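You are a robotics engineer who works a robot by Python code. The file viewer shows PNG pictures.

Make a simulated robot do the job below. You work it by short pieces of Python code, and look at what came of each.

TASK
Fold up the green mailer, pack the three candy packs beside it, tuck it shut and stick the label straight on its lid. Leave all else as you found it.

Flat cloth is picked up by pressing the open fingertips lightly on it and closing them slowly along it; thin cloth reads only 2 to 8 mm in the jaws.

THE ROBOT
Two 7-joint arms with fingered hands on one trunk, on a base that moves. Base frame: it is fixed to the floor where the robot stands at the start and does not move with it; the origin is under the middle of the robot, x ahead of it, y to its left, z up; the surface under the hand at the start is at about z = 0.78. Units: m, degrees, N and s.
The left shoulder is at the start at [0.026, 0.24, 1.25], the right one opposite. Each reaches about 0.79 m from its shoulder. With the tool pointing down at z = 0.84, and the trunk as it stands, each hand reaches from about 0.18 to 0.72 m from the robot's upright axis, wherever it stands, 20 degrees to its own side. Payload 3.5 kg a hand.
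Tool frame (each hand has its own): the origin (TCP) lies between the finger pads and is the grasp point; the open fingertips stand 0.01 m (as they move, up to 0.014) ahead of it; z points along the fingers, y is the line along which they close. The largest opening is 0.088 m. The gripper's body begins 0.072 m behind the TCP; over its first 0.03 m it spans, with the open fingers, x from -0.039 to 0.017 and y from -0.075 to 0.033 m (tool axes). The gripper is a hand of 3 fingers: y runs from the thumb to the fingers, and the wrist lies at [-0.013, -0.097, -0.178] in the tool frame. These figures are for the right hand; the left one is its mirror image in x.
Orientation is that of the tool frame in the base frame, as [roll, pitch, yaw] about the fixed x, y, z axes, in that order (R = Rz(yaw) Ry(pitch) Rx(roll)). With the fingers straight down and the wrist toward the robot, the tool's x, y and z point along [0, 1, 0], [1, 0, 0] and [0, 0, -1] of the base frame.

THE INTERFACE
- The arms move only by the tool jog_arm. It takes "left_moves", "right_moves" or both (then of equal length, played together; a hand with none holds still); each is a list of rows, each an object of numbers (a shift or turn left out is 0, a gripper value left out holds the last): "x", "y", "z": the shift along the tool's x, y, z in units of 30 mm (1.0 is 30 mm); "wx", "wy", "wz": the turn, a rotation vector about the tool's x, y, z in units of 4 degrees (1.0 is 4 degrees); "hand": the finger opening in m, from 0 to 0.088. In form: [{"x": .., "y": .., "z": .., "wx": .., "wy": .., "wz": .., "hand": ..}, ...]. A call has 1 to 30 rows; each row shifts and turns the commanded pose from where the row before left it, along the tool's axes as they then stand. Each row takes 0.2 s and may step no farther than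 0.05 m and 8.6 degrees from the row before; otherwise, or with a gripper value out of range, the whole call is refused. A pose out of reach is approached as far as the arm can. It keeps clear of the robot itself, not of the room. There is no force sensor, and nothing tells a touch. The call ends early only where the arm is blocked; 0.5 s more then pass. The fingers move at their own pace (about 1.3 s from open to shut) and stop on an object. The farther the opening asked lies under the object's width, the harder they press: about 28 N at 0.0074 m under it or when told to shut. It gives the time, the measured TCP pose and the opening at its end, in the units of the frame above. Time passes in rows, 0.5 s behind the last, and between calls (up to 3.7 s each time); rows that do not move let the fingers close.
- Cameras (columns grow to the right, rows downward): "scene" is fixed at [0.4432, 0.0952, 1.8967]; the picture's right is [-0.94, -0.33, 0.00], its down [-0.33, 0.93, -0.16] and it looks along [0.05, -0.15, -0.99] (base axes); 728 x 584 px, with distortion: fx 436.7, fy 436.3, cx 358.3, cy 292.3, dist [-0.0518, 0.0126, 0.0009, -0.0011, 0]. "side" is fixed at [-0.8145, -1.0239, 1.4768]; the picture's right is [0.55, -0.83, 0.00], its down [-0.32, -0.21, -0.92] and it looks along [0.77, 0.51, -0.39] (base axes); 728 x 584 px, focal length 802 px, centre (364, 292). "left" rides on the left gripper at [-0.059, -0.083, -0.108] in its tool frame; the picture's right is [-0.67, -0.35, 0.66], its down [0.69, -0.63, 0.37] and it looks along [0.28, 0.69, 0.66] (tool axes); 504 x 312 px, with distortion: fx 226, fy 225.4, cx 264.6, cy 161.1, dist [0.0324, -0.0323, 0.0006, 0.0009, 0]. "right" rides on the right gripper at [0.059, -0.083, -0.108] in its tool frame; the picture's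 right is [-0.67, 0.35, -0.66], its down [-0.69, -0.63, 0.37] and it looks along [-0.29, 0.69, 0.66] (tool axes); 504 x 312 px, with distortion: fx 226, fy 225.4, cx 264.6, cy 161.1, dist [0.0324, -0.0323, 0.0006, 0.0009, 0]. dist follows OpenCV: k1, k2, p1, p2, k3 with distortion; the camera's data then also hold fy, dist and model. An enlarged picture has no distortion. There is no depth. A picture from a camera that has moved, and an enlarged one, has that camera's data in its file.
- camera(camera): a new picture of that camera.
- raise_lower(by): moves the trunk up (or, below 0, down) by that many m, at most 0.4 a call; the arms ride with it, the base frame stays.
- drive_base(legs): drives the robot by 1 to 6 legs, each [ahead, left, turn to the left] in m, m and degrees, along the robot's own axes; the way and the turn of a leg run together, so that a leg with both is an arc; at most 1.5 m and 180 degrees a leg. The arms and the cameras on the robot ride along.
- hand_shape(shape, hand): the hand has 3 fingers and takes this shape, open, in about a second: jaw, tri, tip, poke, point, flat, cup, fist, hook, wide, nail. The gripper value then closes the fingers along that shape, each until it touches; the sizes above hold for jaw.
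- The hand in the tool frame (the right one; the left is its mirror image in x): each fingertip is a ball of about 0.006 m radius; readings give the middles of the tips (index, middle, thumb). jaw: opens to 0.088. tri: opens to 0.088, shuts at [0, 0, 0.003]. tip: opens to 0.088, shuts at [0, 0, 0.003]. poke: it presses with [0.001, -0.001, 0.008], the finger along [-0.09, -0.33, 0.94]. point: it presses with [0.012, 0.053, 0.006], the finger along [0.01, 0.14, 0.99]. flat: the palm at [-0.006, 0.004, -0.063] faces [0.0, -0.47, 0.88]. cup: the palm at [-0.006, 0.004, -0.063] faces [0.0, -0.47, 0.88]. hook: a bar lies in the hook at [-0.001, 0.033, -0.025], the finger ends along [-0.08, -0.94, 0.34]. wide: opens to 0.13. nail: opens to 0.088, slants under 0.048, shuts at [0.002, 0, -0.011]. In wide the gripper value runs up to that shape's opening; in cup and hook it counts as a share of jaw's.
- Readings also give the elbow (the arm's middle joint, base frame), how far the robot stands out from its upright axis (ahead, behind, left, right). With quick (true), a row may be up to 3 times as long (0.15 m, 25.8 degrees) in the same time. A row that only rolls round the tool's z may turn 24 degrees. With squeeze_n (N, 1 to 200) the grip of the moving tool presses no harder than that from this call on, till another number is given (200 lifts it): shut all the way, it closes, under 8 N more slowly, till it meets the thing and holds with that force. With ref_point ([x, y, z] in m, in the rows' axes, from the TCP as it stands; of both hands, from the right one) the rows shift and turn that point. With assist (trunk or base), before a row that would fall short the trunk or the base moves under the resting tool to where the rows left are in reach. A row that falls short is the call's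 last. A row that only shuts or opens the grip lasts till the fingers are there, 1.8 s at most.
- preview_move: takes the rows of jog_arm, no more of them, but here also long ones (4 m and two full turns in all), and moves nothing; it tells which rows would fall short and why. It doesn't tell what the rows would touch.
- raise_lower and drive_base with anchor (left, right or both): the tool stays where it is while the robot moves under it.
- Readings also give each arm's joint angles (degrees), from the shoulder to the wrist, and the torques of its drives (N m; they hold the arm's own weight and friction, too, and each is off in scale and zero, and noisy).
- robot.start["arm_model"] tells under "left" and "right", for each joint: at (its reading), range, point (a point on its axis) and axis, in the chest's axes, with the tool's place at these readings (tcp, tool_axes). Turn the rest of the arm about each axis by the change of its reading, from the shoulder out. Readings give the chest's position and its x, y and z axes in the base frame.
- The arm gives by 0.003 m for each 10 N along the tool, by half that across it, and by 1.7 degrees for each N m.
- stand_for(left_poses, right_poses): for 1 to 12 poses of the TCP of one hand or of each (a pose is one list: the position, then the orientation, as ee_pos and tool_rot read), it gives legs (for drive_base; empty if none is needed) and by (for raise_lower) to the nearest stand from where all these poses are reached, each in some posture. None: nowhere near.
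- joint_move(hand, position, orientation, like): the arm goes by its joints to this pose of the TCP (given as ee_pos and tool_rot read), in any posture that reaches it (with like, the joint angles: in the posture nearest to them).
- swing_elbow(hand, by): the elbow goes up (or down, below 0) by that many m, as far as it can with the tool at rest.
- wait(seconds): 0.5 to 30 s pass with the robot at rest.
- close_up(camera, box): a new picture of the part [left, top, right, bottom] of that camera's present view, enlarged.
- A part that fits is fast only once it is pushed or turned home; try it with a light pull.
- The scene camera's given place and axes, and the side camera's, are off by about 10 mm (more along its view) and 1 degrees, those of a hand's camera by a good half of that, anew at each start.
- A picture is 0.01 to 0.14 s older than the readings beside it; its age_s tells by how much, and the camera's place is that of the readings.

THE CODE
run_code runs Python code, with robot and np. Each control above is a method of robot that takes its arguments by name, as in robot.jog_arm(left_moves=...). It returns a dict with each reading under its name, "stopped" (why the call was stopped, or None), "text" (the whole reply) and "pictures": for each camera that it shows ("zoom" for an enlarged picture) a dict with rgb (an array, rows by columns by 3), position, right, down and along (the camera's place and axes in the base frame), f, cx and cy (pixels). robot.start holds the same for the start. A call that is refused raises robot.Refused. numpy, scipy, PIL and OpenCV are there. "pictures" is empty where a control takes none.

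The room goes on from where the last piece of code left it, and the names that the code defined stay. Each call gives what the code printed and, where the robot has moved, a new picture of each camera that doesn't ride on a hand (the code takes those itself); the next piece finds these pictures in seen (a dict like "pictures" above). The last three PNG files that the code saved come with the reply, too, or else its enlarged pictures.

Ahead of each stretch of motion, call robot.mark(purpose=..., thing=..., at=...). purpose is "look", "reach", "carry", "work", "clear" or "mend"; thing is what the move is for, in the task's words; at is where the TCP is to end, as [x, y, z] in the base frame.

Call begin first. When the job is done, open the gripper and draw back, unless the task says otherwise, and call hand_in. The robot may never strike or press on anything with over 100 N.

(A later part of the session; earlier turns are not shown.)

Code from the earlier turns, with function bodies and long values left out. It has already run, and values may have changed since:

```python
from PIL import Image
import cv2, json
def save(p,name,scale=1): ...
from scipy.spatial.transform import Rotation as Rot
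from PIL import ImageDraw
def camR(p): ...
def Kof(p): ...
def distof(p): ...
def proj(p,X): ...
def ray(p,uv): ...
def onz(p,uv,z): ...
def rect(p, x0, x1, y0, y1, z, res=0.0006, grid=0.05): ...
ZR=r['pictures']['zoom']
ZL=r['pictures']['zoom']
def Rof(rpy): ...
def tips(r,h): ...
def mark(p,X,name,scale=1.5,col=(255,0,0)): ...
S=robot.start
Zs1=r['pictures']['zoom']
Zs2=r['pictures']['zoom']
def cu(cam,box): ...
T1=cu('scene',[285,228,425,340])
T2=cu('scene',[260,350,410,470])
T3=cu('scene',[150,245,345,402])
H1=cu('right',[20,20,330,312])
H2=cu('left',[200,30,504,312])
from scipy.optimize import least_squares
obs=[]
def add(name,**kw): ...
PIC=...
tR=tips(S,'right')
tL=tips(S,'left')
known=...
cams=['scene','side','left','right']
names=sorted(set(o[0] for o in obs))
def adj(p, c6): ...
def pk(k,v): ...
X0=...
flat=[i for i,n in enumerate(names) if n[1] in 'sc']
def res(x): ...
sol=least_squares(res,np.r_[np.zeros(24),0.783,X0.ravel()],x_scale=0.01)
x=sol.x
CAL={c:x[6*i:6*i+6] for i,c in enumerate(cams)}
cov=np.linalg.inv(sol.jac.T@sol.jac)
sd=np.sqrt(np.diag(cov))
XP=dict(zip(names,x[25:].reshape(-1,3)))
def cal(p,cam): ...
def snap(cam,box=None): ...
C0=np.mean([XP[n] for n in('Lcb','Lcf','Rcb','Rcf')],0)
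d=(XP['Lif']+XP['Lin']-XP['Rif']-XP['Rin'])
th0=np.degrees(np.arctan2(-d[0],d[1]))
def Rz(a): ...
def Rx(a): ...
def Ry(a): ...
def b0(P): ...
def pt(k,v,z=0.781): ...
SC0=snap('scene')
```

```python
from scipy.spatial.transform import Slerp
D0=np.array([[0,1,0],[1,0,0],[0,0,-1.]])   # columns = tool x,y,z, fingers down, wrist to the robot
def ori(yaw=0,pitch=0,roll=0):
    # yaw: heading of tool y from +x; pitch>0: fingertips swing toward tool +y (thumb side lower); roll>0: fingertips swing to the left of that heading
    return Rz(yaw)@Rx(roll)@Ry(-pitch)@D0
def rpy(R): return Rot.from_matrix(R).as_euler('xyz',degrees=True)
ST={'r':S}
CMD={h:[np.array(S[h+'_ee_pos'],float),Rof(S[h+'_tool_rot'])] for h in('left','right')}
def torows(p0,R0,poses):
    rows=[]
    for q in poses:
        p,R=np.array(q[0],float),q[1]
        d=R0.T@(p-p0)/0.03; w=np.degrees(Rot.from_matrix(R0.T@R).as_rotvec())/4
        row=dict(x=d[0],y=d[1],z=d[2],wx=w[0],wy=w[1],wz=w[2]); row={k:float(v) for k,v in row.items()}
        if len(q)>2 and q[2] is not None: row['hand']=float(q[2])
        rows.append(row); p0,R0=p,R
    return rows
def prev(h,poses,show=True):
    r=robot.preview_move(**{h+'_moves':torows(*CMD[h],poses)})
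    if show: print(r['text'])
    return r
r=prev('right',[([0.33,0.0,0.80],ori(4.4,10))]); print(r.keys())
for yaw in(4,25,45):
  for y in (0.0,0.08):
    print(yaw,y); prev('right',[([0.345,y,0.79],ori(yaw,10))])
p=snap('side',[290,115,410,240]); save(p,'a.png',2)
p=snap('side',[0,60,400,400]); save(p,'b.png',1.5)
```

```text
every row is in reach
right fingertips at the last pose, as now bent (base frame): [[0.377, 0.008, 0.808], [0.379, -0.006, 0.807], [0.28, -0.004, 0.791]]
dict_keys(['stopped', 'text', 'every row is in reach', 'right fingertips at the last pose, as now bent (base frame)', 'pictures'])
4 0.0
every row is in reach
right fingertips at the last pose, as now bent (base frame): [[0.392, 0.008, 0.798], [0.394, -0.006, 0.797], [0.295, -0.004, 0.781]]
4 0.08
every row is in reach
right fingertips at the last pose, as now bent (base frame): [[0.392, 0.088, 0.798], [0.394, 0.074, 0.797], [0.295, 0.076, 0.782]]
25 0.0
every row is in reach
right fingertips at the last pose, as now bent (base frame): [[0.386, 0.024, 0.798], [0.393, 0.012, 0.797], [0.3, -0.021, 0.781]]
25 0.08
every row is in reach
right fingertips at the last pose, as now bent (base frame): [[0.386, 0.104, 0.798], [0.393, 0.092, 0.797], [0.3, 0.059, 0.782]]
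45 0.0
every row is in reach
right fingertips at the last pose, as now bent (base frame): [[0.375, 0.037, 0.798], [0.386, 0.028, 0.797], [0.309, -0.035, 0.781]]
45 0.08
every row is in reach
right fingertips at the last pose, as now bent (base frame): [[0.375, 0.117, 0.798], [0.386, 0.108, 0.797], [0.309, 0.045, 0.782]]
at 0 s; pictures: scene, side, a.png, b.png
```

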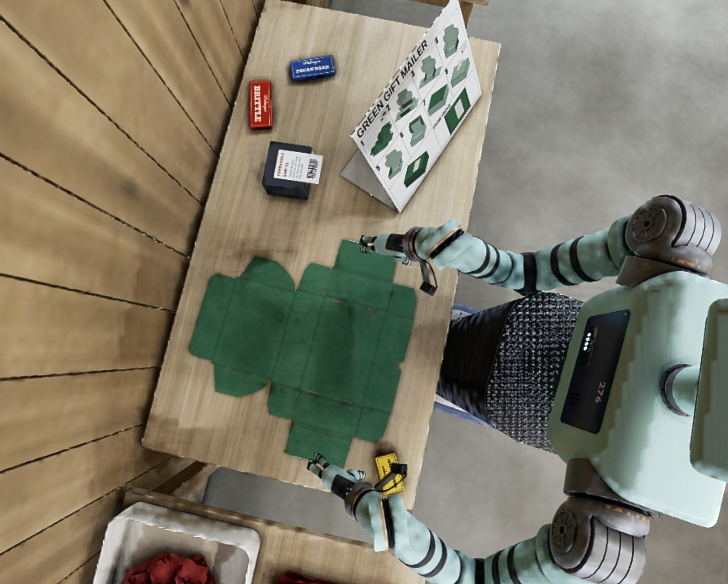

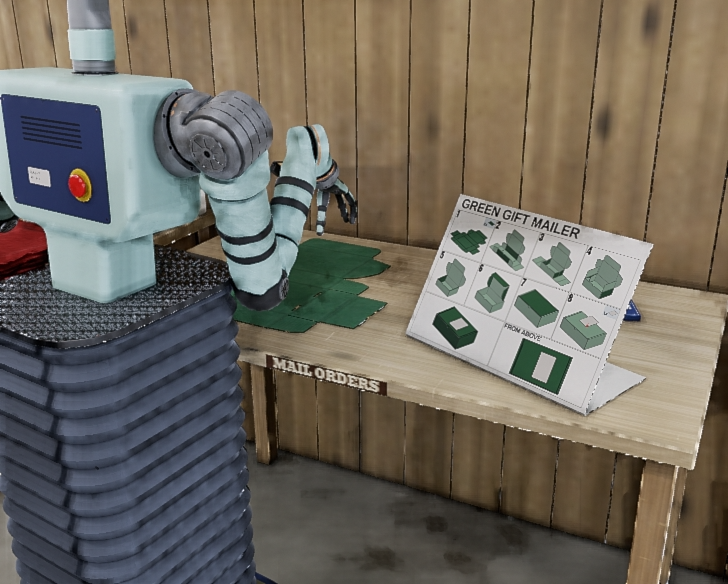

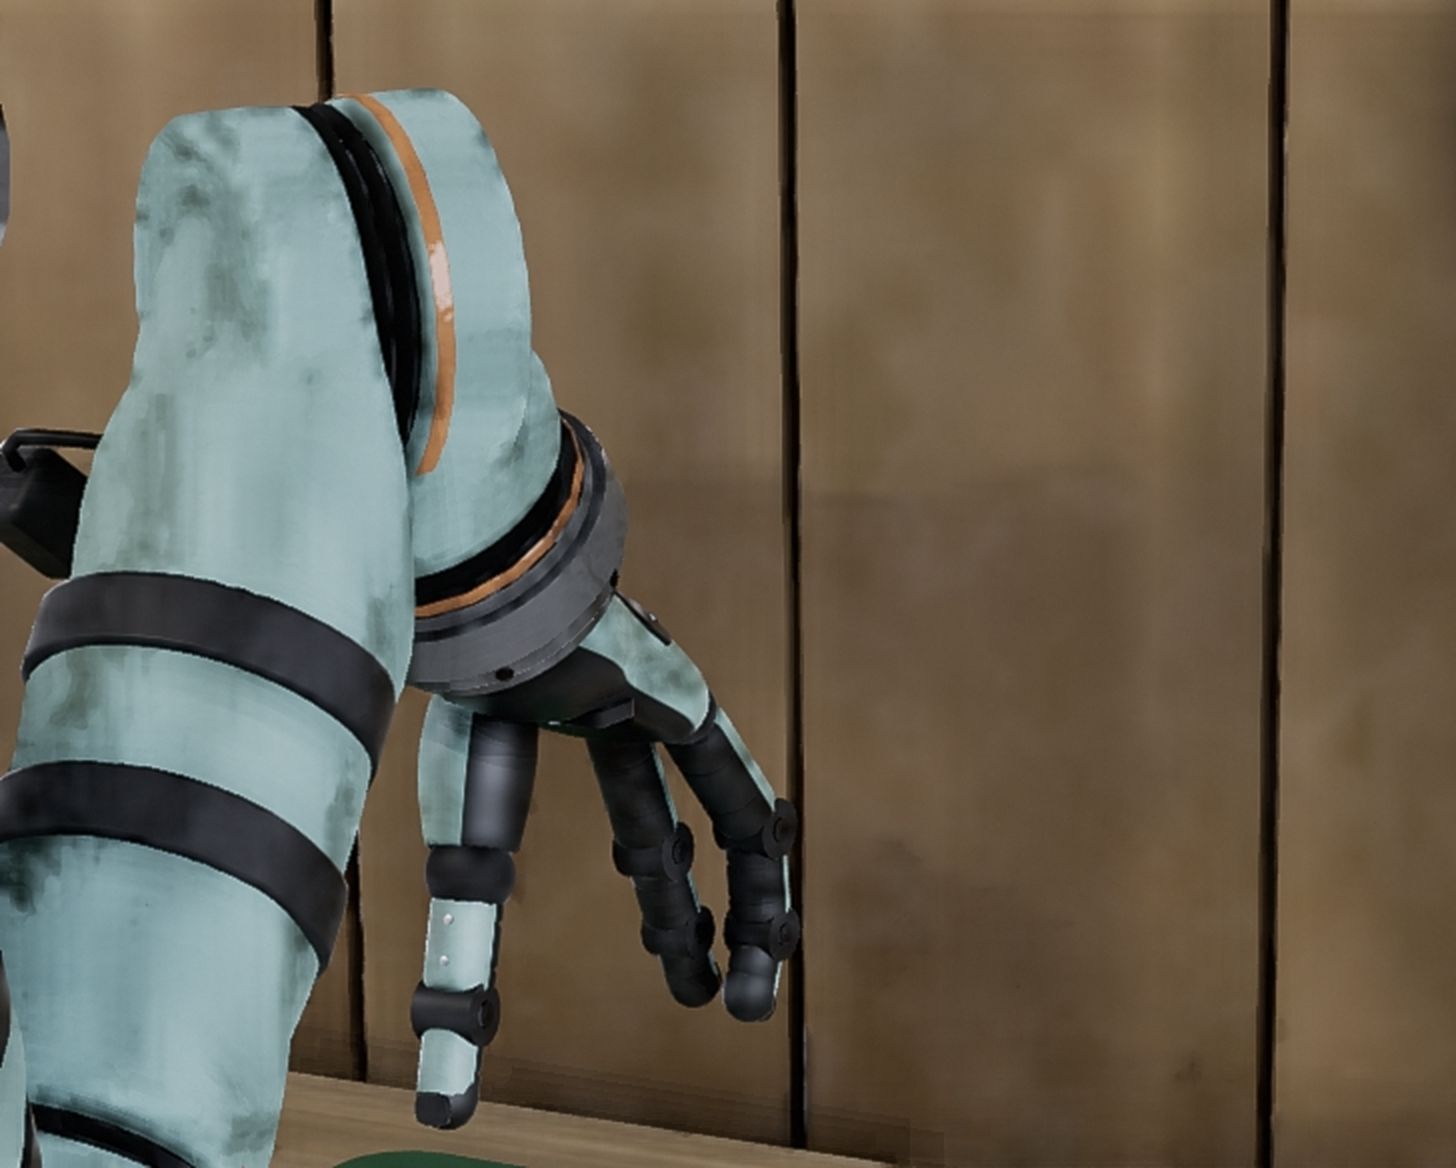

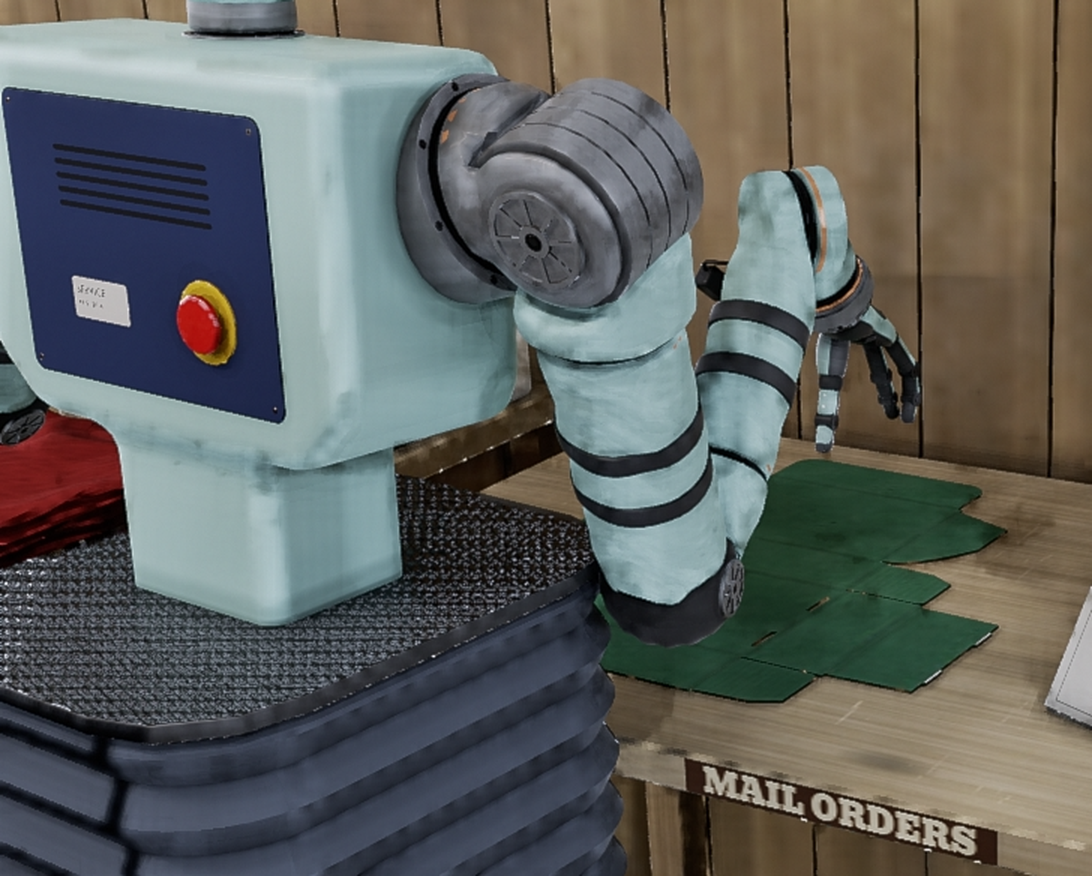

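```python
SD0=snap('side')
def tri(*pv):
    A=np.zeros((3,3)); b=np.zeros(3); L=[]
    for p,uv in pv:
        d=ray(p,uv)[0]; o=np.array(p['position']); M=np.eye(3)-np.outer(d,d); A+=M; b+=M@o; L.append((M,o))
    X=np.linalg.solve(A,b)
    return np.round(X,4),np.round([np.linalg.norm(M@(X-o))*1000 for M,o in L],1)
print('card top left',tri((SC0,(350,136)),(SD0,(462,194))))
print('card bot left',tri((SC0,(399,212)),(SD0,(405,334))))
print('card bot right',tri((SC0,(482,92)),(SD0,(586,414))))
print('skirt corner',tri((SC0,(530,292)),(SD0,(228,280))))
A1=snap('scene',[232,115,354,213]); save(A1,'a.png',2)
A2=snap('scene',[232,40,354,138]); save(A2,'b.png',2)
A3=snap('scene',[330,420,452,518]); save(A3,'c.png',2)
```

```text
card top left (array([ 0.6053, -0.3241,  1.0458]), array([1.3, 1.3]))
card bot left (array([ 0.4603, -0.2859,  0.7839]), array([1.9, 1.9]))
card bot right (array([ 0.3497, -0.6956,  0.7878]), array([0.1, 0.1]))
skirt corner (array([ 0.1286, -0.1368,  0.9786]), array([8.6, 8.6]))
at 0 s; pictures: a.png, b.png, c.png
```

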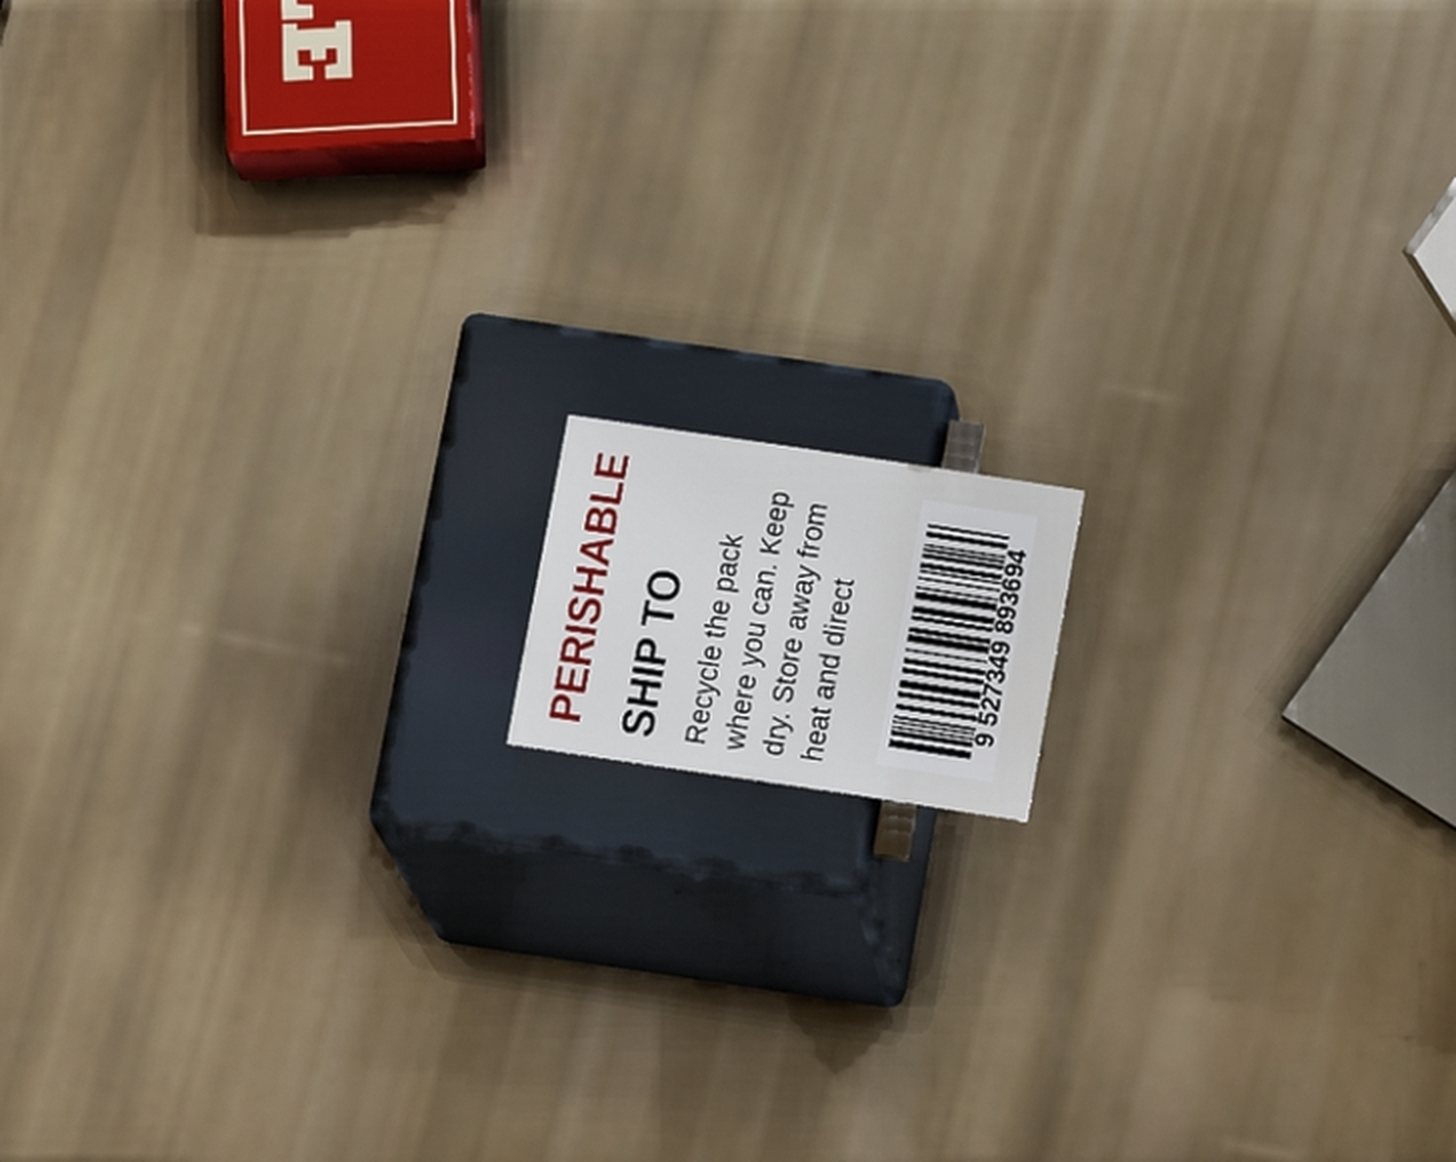

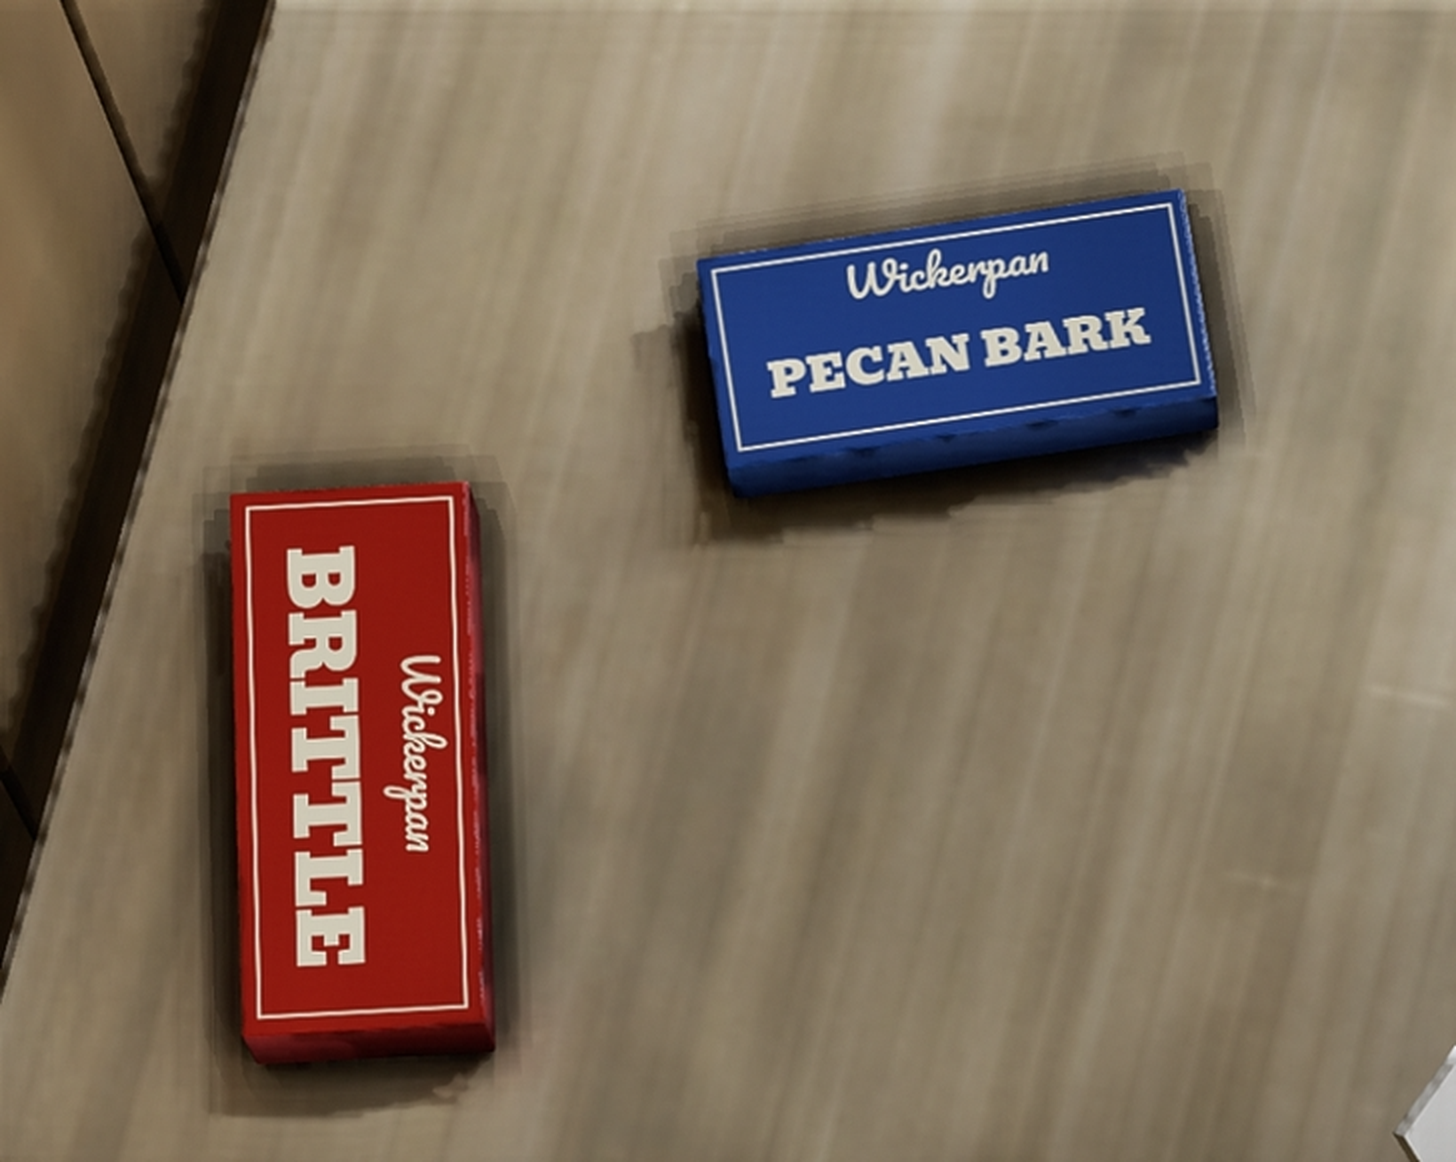

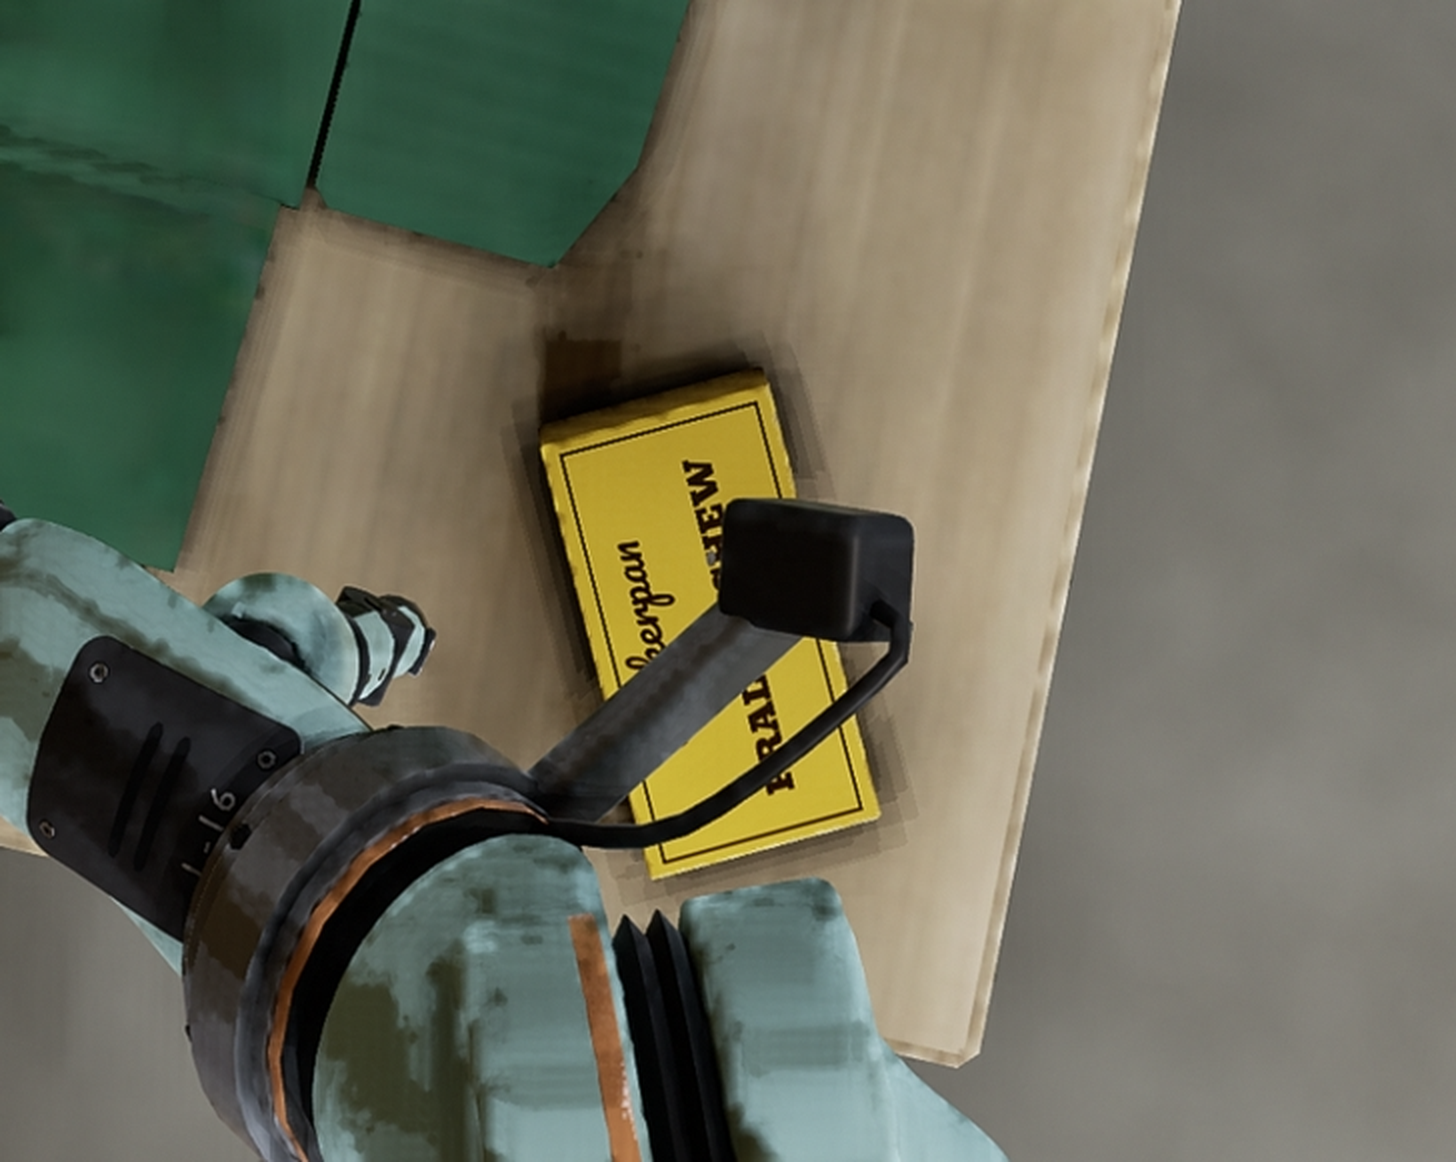

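```python
ZT=0.7785
def px(v,s=2): return (np.array(v,float)+0.5)/s-0.5
def height(p,top,bot,zb=ZT,s=2):
    B=onz(p,px(bot,s),zb)[0]; zs=np.arange(zb,zb+0.2,0.0005)
    e=[np.linalg.norm(onz(p,px(top,s),z)[0][:2]-B[:2]) for z in zs]; i=np.argmin(e); return zs[i],e[i]
def quad(p,c,z,s=2):
    X=onz(p,px(c,s),z); e=np.roll(X,-1,0)-X
    print(np.round(X.mean(0),4),'sides',np.round(np.linalg.norm(e,axis=1)*1000,1),'angles',np.round(np.degrees(np.arctan2(e[:,1],e[:,0])),1)); return X
print('red',height(A2,(243,1037),(258,1064)),height(A2,(483,1022),(494,1050)))
print('blue',height(A2,(727,468),(738,498)),height(A2,(1213,396),(1217,428)))
print('yellow',height(A3,(540,447),(541,427)),height(A3,(769,384),(764,369)))
print('disp',height(A1,(370,820),(441,942)),height(A1,(866,890),(900,1006)))
RED=quad(A2,[(230,493),(468,481),(483,1022),(243,1037)],0.797)
BLUE=quad(A2,[(697,259),(1183,189),(1213,396),(727,468)],0.797)
YEL=quad(A3,[(540,447),(769,384),(879,817),(653,881)],0.797)
LAB=quad(A1,[(569,415),(1084,490),(1028,822),(507,744)],0.872); print(LAB)
print(onz(A1,px([(470,312),(955,382),(866,890),(370,820)]),0.872))
# arm model
AM=S['arm_model']
def chestT(r): return np.array(r['chest position']),np.array(r['chest axes']).T
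def fk(h,q,r=None):
    m=AM[h]; R=np.eye(3); t=np.zeros(3); pts=[]; axs=[]
    for i in range(7):
        a=np.array(m['axis'][i]); a/=np.linalg.norm(a); p=np.array(m['point'][i])
        pts.append(R@p+t); axs.append(R@a)
        Ri=Rot.from_rotvec(a*np.radians(q[i]-m['at'][i])).as_matrix()
        t=R@(p-Ri@p)+t; R=R@Ri
    c,Rc=chestT(r or ST['r'])
    return Rc@(R@np.array(m['tcp'])+t)+c, Rc@R@np.array(m['tool_axes']).T, np.array(pts)@Rc.T+c, np.array(axs)@Rc.T
for h in('left','right'):
    p,R,pts,_=fk(h,S[h+'_joint angles']); print(h,p,rpy(R)); print(np.round(pts,3))
```

```text
red (np.float64(0.7914999999999985), np.float64(0.0003660048345057072)) (np.float64(0.7914999999999985), np.float64(4.416311375652953e-05))
blue (np.float64(0.7904999999999986), np.float64(0.0008333199395943058)) (np.float64(0.7909999999999986), np.float64(0.00028674509641857536))
yellow (np.float64(0.795999999999998), np.float64(0.0007779430237398111)) (np.float64(0.7924999999999984), np.float64(1.8812394788604506e-05))
disp (np.float64(0.8519999999999919), np.float64(0.00018247601956641253)) (np.float64(0.8494999999999922), np.float64(0.0013987532297860738))
[ 0.9205 -0.4576  0.797 ] sides [ 57.8 140.1  57.3 140.9] angles [-158.2  112.    22.5  -67.8]
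[ 0.8218 -0.6093  0.797 ] sides [119.8  55.5 119.1  56. ] angles [-152.4  116.9   27.8  -62.4]
[0.2759 0.351  0.797 ] sides [50.  89.4 48.9 89.6] angles [-146.2  123.1   34.   -56.2]
[ 0.734  -0.2891  0.872 ] sides [112.8  75.5 113.1  75.3] angles [-170.   100.5    9.9  -79.8]
[[ 0.79627856 -0.31639785  0.872     ]
 [ 0.68520914 -0.33601566  0.872     ]
 [ 0.67149791 -0.2617211   0.872     ]
 [ 0.78293362 -0.24229363  0.872     ]]
[[ 0.82482423 -0.33164484  0.872     ]
 [ 0.71985318 -0.35027503  0.872     ]
 [ 0.69908067 -0.23635922  0.872     ]
 [ 0.8047131  -0.21693747  0.872     ]]
left [0.40007824 0.32534865 0.98611545] [ 1.79960860e+02 -1.85329057e-02  8.99710420e+01]
[[0.023 0.174 1.251]
 [0.025 0.241 1.251]
 [0.03  0.3   1.183]
 [0.071 0.439 1.027]
 [0.159 0.417 1.06 ]
 [0.303 0.338 1.164]
 [0.336 0.338 1.12 ]]
right [ 0.44970288 -0.11901403  0.98804388] [1.79954109e+02 1.16228016e-02 8.99782861e+01]
[[ 0.023 -0.172  1.251]
 [ 0.03  -0.239  1.252]
 [ 0.056 -0.225  1.167]
 [ 0.143 -0.183  0.977]
 [ 0.223 -0.161  1.024]
 [ 0.353 -0.132  1.166]
 [ 0.386 -0.132  1.122]]
at 0 s; pictures: none, as the robot has not moved
```

```python
from scipy.interpolate import PchipInterpolator
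GRIP={'left':0.088,'right':0.088}
BOX={'c':np.array([C0[0],C0[1],ZT]),'th':th0}
def W(u,v,z): return BOX['c']+Rz(BOX['th'])@np.array([u,v,z])/1000.
def Bx(P): return ((np.array(P)-BOX['c'])@Rz(BOX['th']))*1000
def O(yaw=0,pitch=0,roll=0): return ori(BOX['th']+yaw,pitch,roll)
def cur(h): return (CMD[h][0].copy(),CMD[h][1].copy(),GRIP[h])
def _prep(h,wps,v,w,start=None):
    L=[start or cur(h)]
    for q in wps: L.append((np.array(q[0],float),q[1] if q[1] is not None else L[-1][1],q[2] if len(q)>2 and q[2] is not None else L[-1][2]))
    t=[0]
    for a,b in zip(L,L[1:]):
        t.append(t[-1]+max(np.linalg.norm(b[0]-a[0])/v,np.degrees(Rot.from_matrix(a[1].T@b[1]).magnitude())/w,abs(b[2]-a[2])/0.02,1e-3))
    return L,np.array(t)
def flow(h,wps,v=0.035,w=6.5,n=None,start=None,ease=0.25):
    L,t=_prep(h,wps,v,w,start)
    P=PchipInterpolator(t,np.array([l[0] for l in L])) if len(L)>2 else (lambda s:L[0][0]+(L[1][0]-L[0][0])*s/t[-1])
    Sl=Slerp(t,Rot.from_matrix([l[1] for l in L]))
    n=n or max(1,int(np.ceil(t[-1]*(1+ease*0.6))))
    while True:
        s=np.arange(1,n+1)/n; s=np.clip(s-ease*np.sin(2*np.pi*s)/(2*np.pi),0,1)*t[-1]
        out=[(np.array(P(x)),Sl(x).as_matrix(),float(np.interp(x,t,[l[2] for l in L]))) for x in s]
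        ch=[L[0]]+out
        if all(np.linalg.norm(b[0]-a[0])<0.049 and np.degrees(Rot.from_matrix(a[1].T@b[1]).magnitude())<8.5 for a,b in zip(ch,ch[1:])): return out
        n+=1
def both(wl,wr,**k):
    a=flow('left',wl,**k); b=flow('right',wr,**k)
    while len(a)!=len(b):
        n=max(len(a),len(b)); a=flow('left',wl,**{**k,'n':n}); b=flow('right',wr,**{**k,'n':n})
    return a,b
def pad(a,n): return a+[a[-1]]*(n-len(a))
def meas(h,r=None):
    r=r or ST['r']; return np.array(r[h+'_ee_pos'],float),Rof(r[h+'_tool_rot'])
def report(hs=('left','right')):
    r=ST['r']
    for h in hs:
        p,R=meas(h); e=Rz(-BOX['th'])@(p-CMD[h][0])*1000; w=np.degrees(Rot.from_matrix(R@CMD[h][1].T).as_rotvec())
        print(h,'tcp',np.round(Bx(p),1),'err',np.round(e,1),np.round(w,1),'open',r[h+'_gripper_width'],'tips',np.round(Bx(tips(r,h)),1).tolist())
        print('   q',r[h+'_joint angles'],'tau',r[h+'_joint torques'],'elbow',r[h+'_elbow'])
    print('t',r['time_s'],'chest',r['chest position'],'base',r['robot x, y, heading'])
def check(left=None,right=None):
    ok=True; P={h:q for h,q in(('left',left),('right',right)) if q}
    n=max(len(q) for q in P.values()); P={h:pad(q,n) for h,q in P.items()}
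    k=int(np.ceil(n/30)); idx=sorted(set(list(range(k-1,n,k))+[n-1]))[-30:]
    r=robot.preview_move(**{h+'_moves':torows(*CMD[h],[q[i] for i in idx]) for h,q in P.items()})
    ok='every row is in reach' in r['text']
    if not ok: print(r['text'])
    return ok
LOG=[]
def run(left=None,right=None,rep=True,**kw):
    P={h:q for h,q in(('left',left),('right',right)) if q}
    n=max(len(q) for q in P.values()); P={h:pad(q,n) for h,q in P.items()}
    for i in range(0,n,30):
        a={}
        for h,q in P.items():
            rows=torows(*CMD[h],q[i:i+30]); g=GRIP[h]
            for row in rows:
                if 'hand' in row:
                    if abs(row['hand']-g)<1e-6: del row['hand']
                    else: g=row['hand']
            a[h+'_moves']=rows
        r=robot.jog_arm(**a,**kw); ST['r']=r; LOG.append(r)
        for h,q in P.items():
            l=q[i:i+30][-1]; CMD[h]=[np.array(l[0]),l[1]]
            if len(l)>2 and l[2] is not None: GRIP[h]=l[2]
        if r['stopped']:
            print('STOPPED',r['stopped']); print(r['text'][:600])
            for h in P: CMD[h]=list(meas(h))
            break
    if rep: report(tuple(P))
    return r
def shape(h,s):
    r=robot.hand_shape(shape=s,hand=h); ST['r']=r; GRIP[h]=0.13 if s=='wide' else 0.088; print(r[h+'_fingertips'],r[h+'_gripper_width']); return r
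wl=[(W(25,68,35),O(-40))]; wr=[(W(-146,-70,45),O(0,12),0.046)]
a,b=both(wl,wr); print(len(a),check(a,b))
if check(a,b):
    robot.mark(purpose='reach',thing='green mailer, front wall',at=list(wr[0][0]))
    shape('right','nail')
    r=run(a,b); print(r['text'])
    PL=snap('left'); PR=snap('right'); save(PL,'a.png',2); save(PR,'b.png',2)
```

```text
9 True
[[0.0011, 0.0485, 0.0019], [-0.0069, -0.0032, -0.0349], [0.0001, -0.0497, 0.0009]] 0.0879
left tcp [23.5 66.7 35. ] err [-1.5 -1.3  0. ] [-0.4 -0.1  0.1] open 0.0878 tips [[57.3, 31.6, 33.4], [67.8, 41.9, 32.0], [-15.0, 99.2, 33.4]]
   q [22.6, 24.7, -22.2, 84.7, 56.9, -67.3, 5.1] tau [10.35, 3.34, 3.05, 4.43, 0.16, 0.32, 0.01] elbow [0.1593, 0.3448, 0.9997]
right tcp [-145.4  -69.5   45.9] err [0.6 0.5 0.9] [ 0.2 -0.1 -0.2] open 0.0455 tips [[-120.6, -70.0, 61.9], [-156.3, -77.0, 83.9], [-177.5, -69.6, 50.5]]
   q [13.3, 9.5, -61.8, 104.2, -2.7, -92.4, 92.3] tau [5.23, -3.13, 1.9, 4.52, -0.29, -0.2, 0.11] elbow [0.0935, -0.2633, 0.9556]
t 3.9 chest [-0.0149, 0.0015, 1.2521] base [-0.0015, -0.0044, 0.2]
time_s: 3.9
left_ee_pos: [0.5011, 0.1743, 0.8135]
left_tool_rot: [179.7, 0.3, 54.5]
left_gripper_width: 0.0878
left_shape: jaw
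left_fingertips: [[-0.0053, 0.0485, 0.0019], [0.0093, 0.0499, 0.0032], [0.0002, -0.0504, 0.0013]]
left_joint angles: [22.6, 24.7, -22.2, 84.7, 56.9, -67.3, 5.1]
left_joint torques: [10.35, 3.34, 3.05, 4.43, 0.16, 0.32, 0.01]
left_elbow: [0.1593, 0.3448, 0.9997]
right_ee_pos: [0.3431, 0.0256, 0.8244]
right_tool_rot: [167.9, -0.2, 94.2]
right_gripper_width: 0.0455
right_shape: nail
right_fingertips: [[-0.0004, 0.0276, -0.0104], [-0.0074, -0.0027, -0.0395], [-0.0002, -0.0305, -0.0112]]
right_joint angles: [13.3, 9.5, -61.8, 104.2, -2.7, -92.4, 92.3]
right_joint torques: [5.23, -3.13, 1.9, 4.52, -0.29, -0.2, 0.11]
right_elbow: [0.0935, -0.2633, 0.9556]
left joints allow a turn about the tool's z of: [90.0, -80.0]
right joints allow a turn about the tool's z of: [30.0, -170.0]
trunk travel left (down, up): [-0.325, 0.129]
robot x, y, heading: [-0.0015, -0.0044, 0.2]
stands out: [0.562, 0.23, 0.421, 0.324]
chest position: [-0.0149, 0.0015, 1.2521]
chest axes: [[0.9989, -0.0001, -0.0471], [0.0, 1.0, -0.0007], [0.0471, 0.0007, 0.9989]]
at 4 s; pictures: scene, side, a.png, b.png
```

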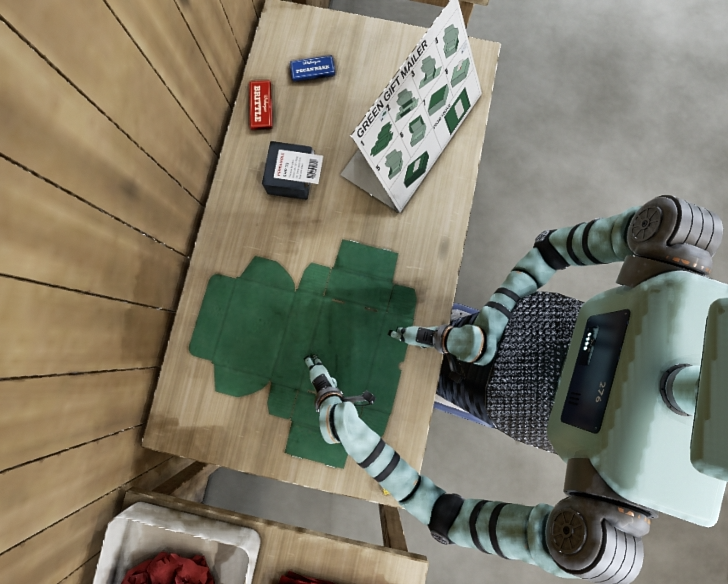

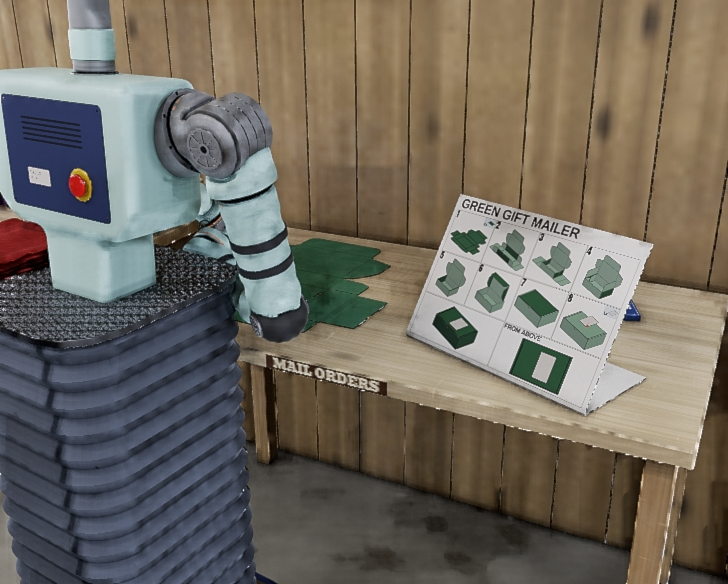

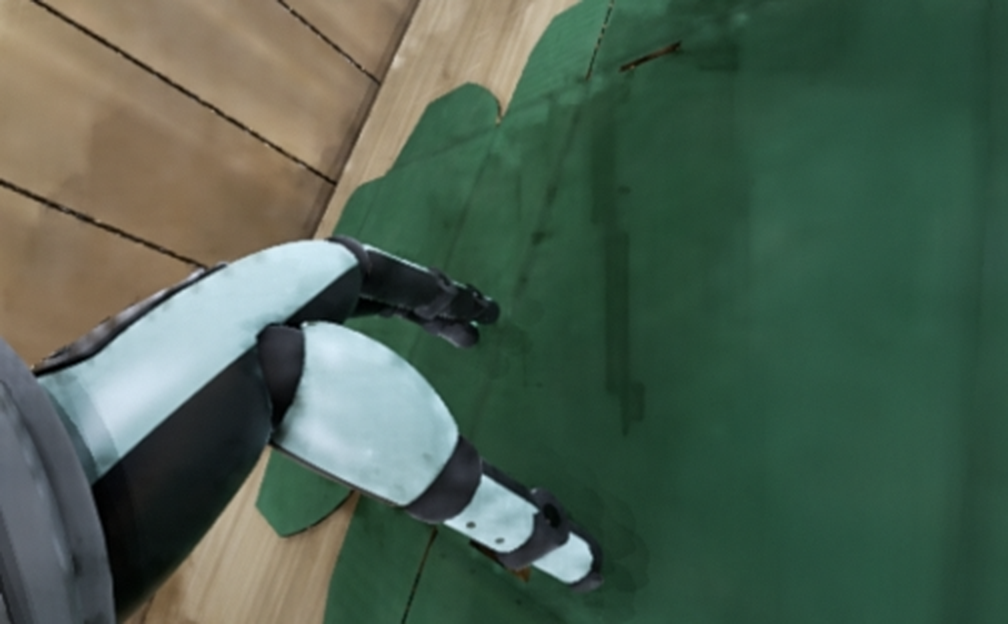

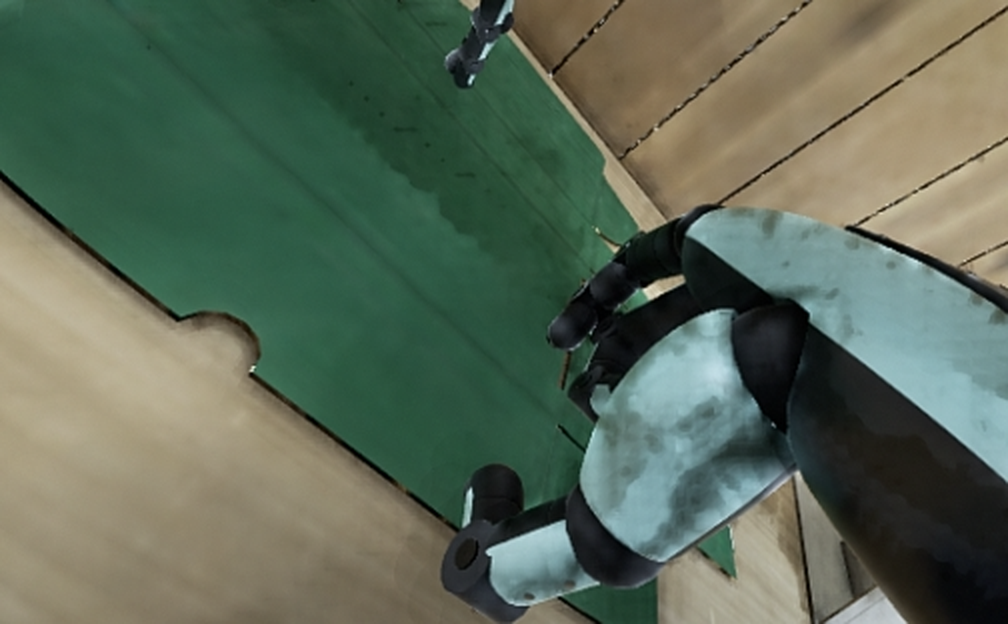

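```python
def rectplane(p,o,ex,ey,x0,x1,y0,y1,res=0.15,grid=10):
    # plane through o; image right = ex (mm x0..x1), image down = ey (mm y0..y1)
    xs=np.arange(x0,x1,res); ys=np.arange(y0,y1,res); XX,YY=np.meshgrid(xs,ys)
    uv=proj(p,np.array(o)+(XX.ravel()[:,None]*ex+YY.ravel()[:,None]*ey)/1000).astype(np.float32)
    im=Image.fromarray(cv2.remap(p['rgb'],uv[:,0].reshape(XX.shape),uv[:,1].reshape(XX.shape),cv2.INTER_CUBIC)); d=ImageDraw.Draw(im)
    for x in np.arange(np.ceil(x0/grid)*grid,x1,grid):
        d.text(((x-x0)/res-6,2),'%d'%x,fill=(255,0,0))
        for y in np.arange(np.ceil(y0/grid)*grid,y1,grid):
            u=(x-x0)/res; v=(y-y0)/res; d.line([u-2,v,u+2,v],fill=(255,255,0)); d.line([u,v-2,u,v+2],fill=(255,255,0))
    for y in np.arange(np.ceil(y0/grid)*grid,y1,grid): d.text((2,(y-y0)/res-5),'%d'%y,fill=(255,0,0))
    return im
def bright(p,g=0.6):
    q=dict(p); q['rgb']=(255*(p['rgb']/255.)**g).astype(np.uint8); return q
Q=snap('right',[190,130,350,312]); p,R=meas('right')
save(bright(Q),'a.png',3)
rectplane(bright(Q),p,R[:,1],R[:,2],-75,60,-80,15,res=0.12).save('b.png')
Q2=snap('scene',[360,285,482,383]); save(bright(Q2,0.8),'c.png',2)
```

```text
at 4 s; pictures: a.png, b.png, c.png
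```

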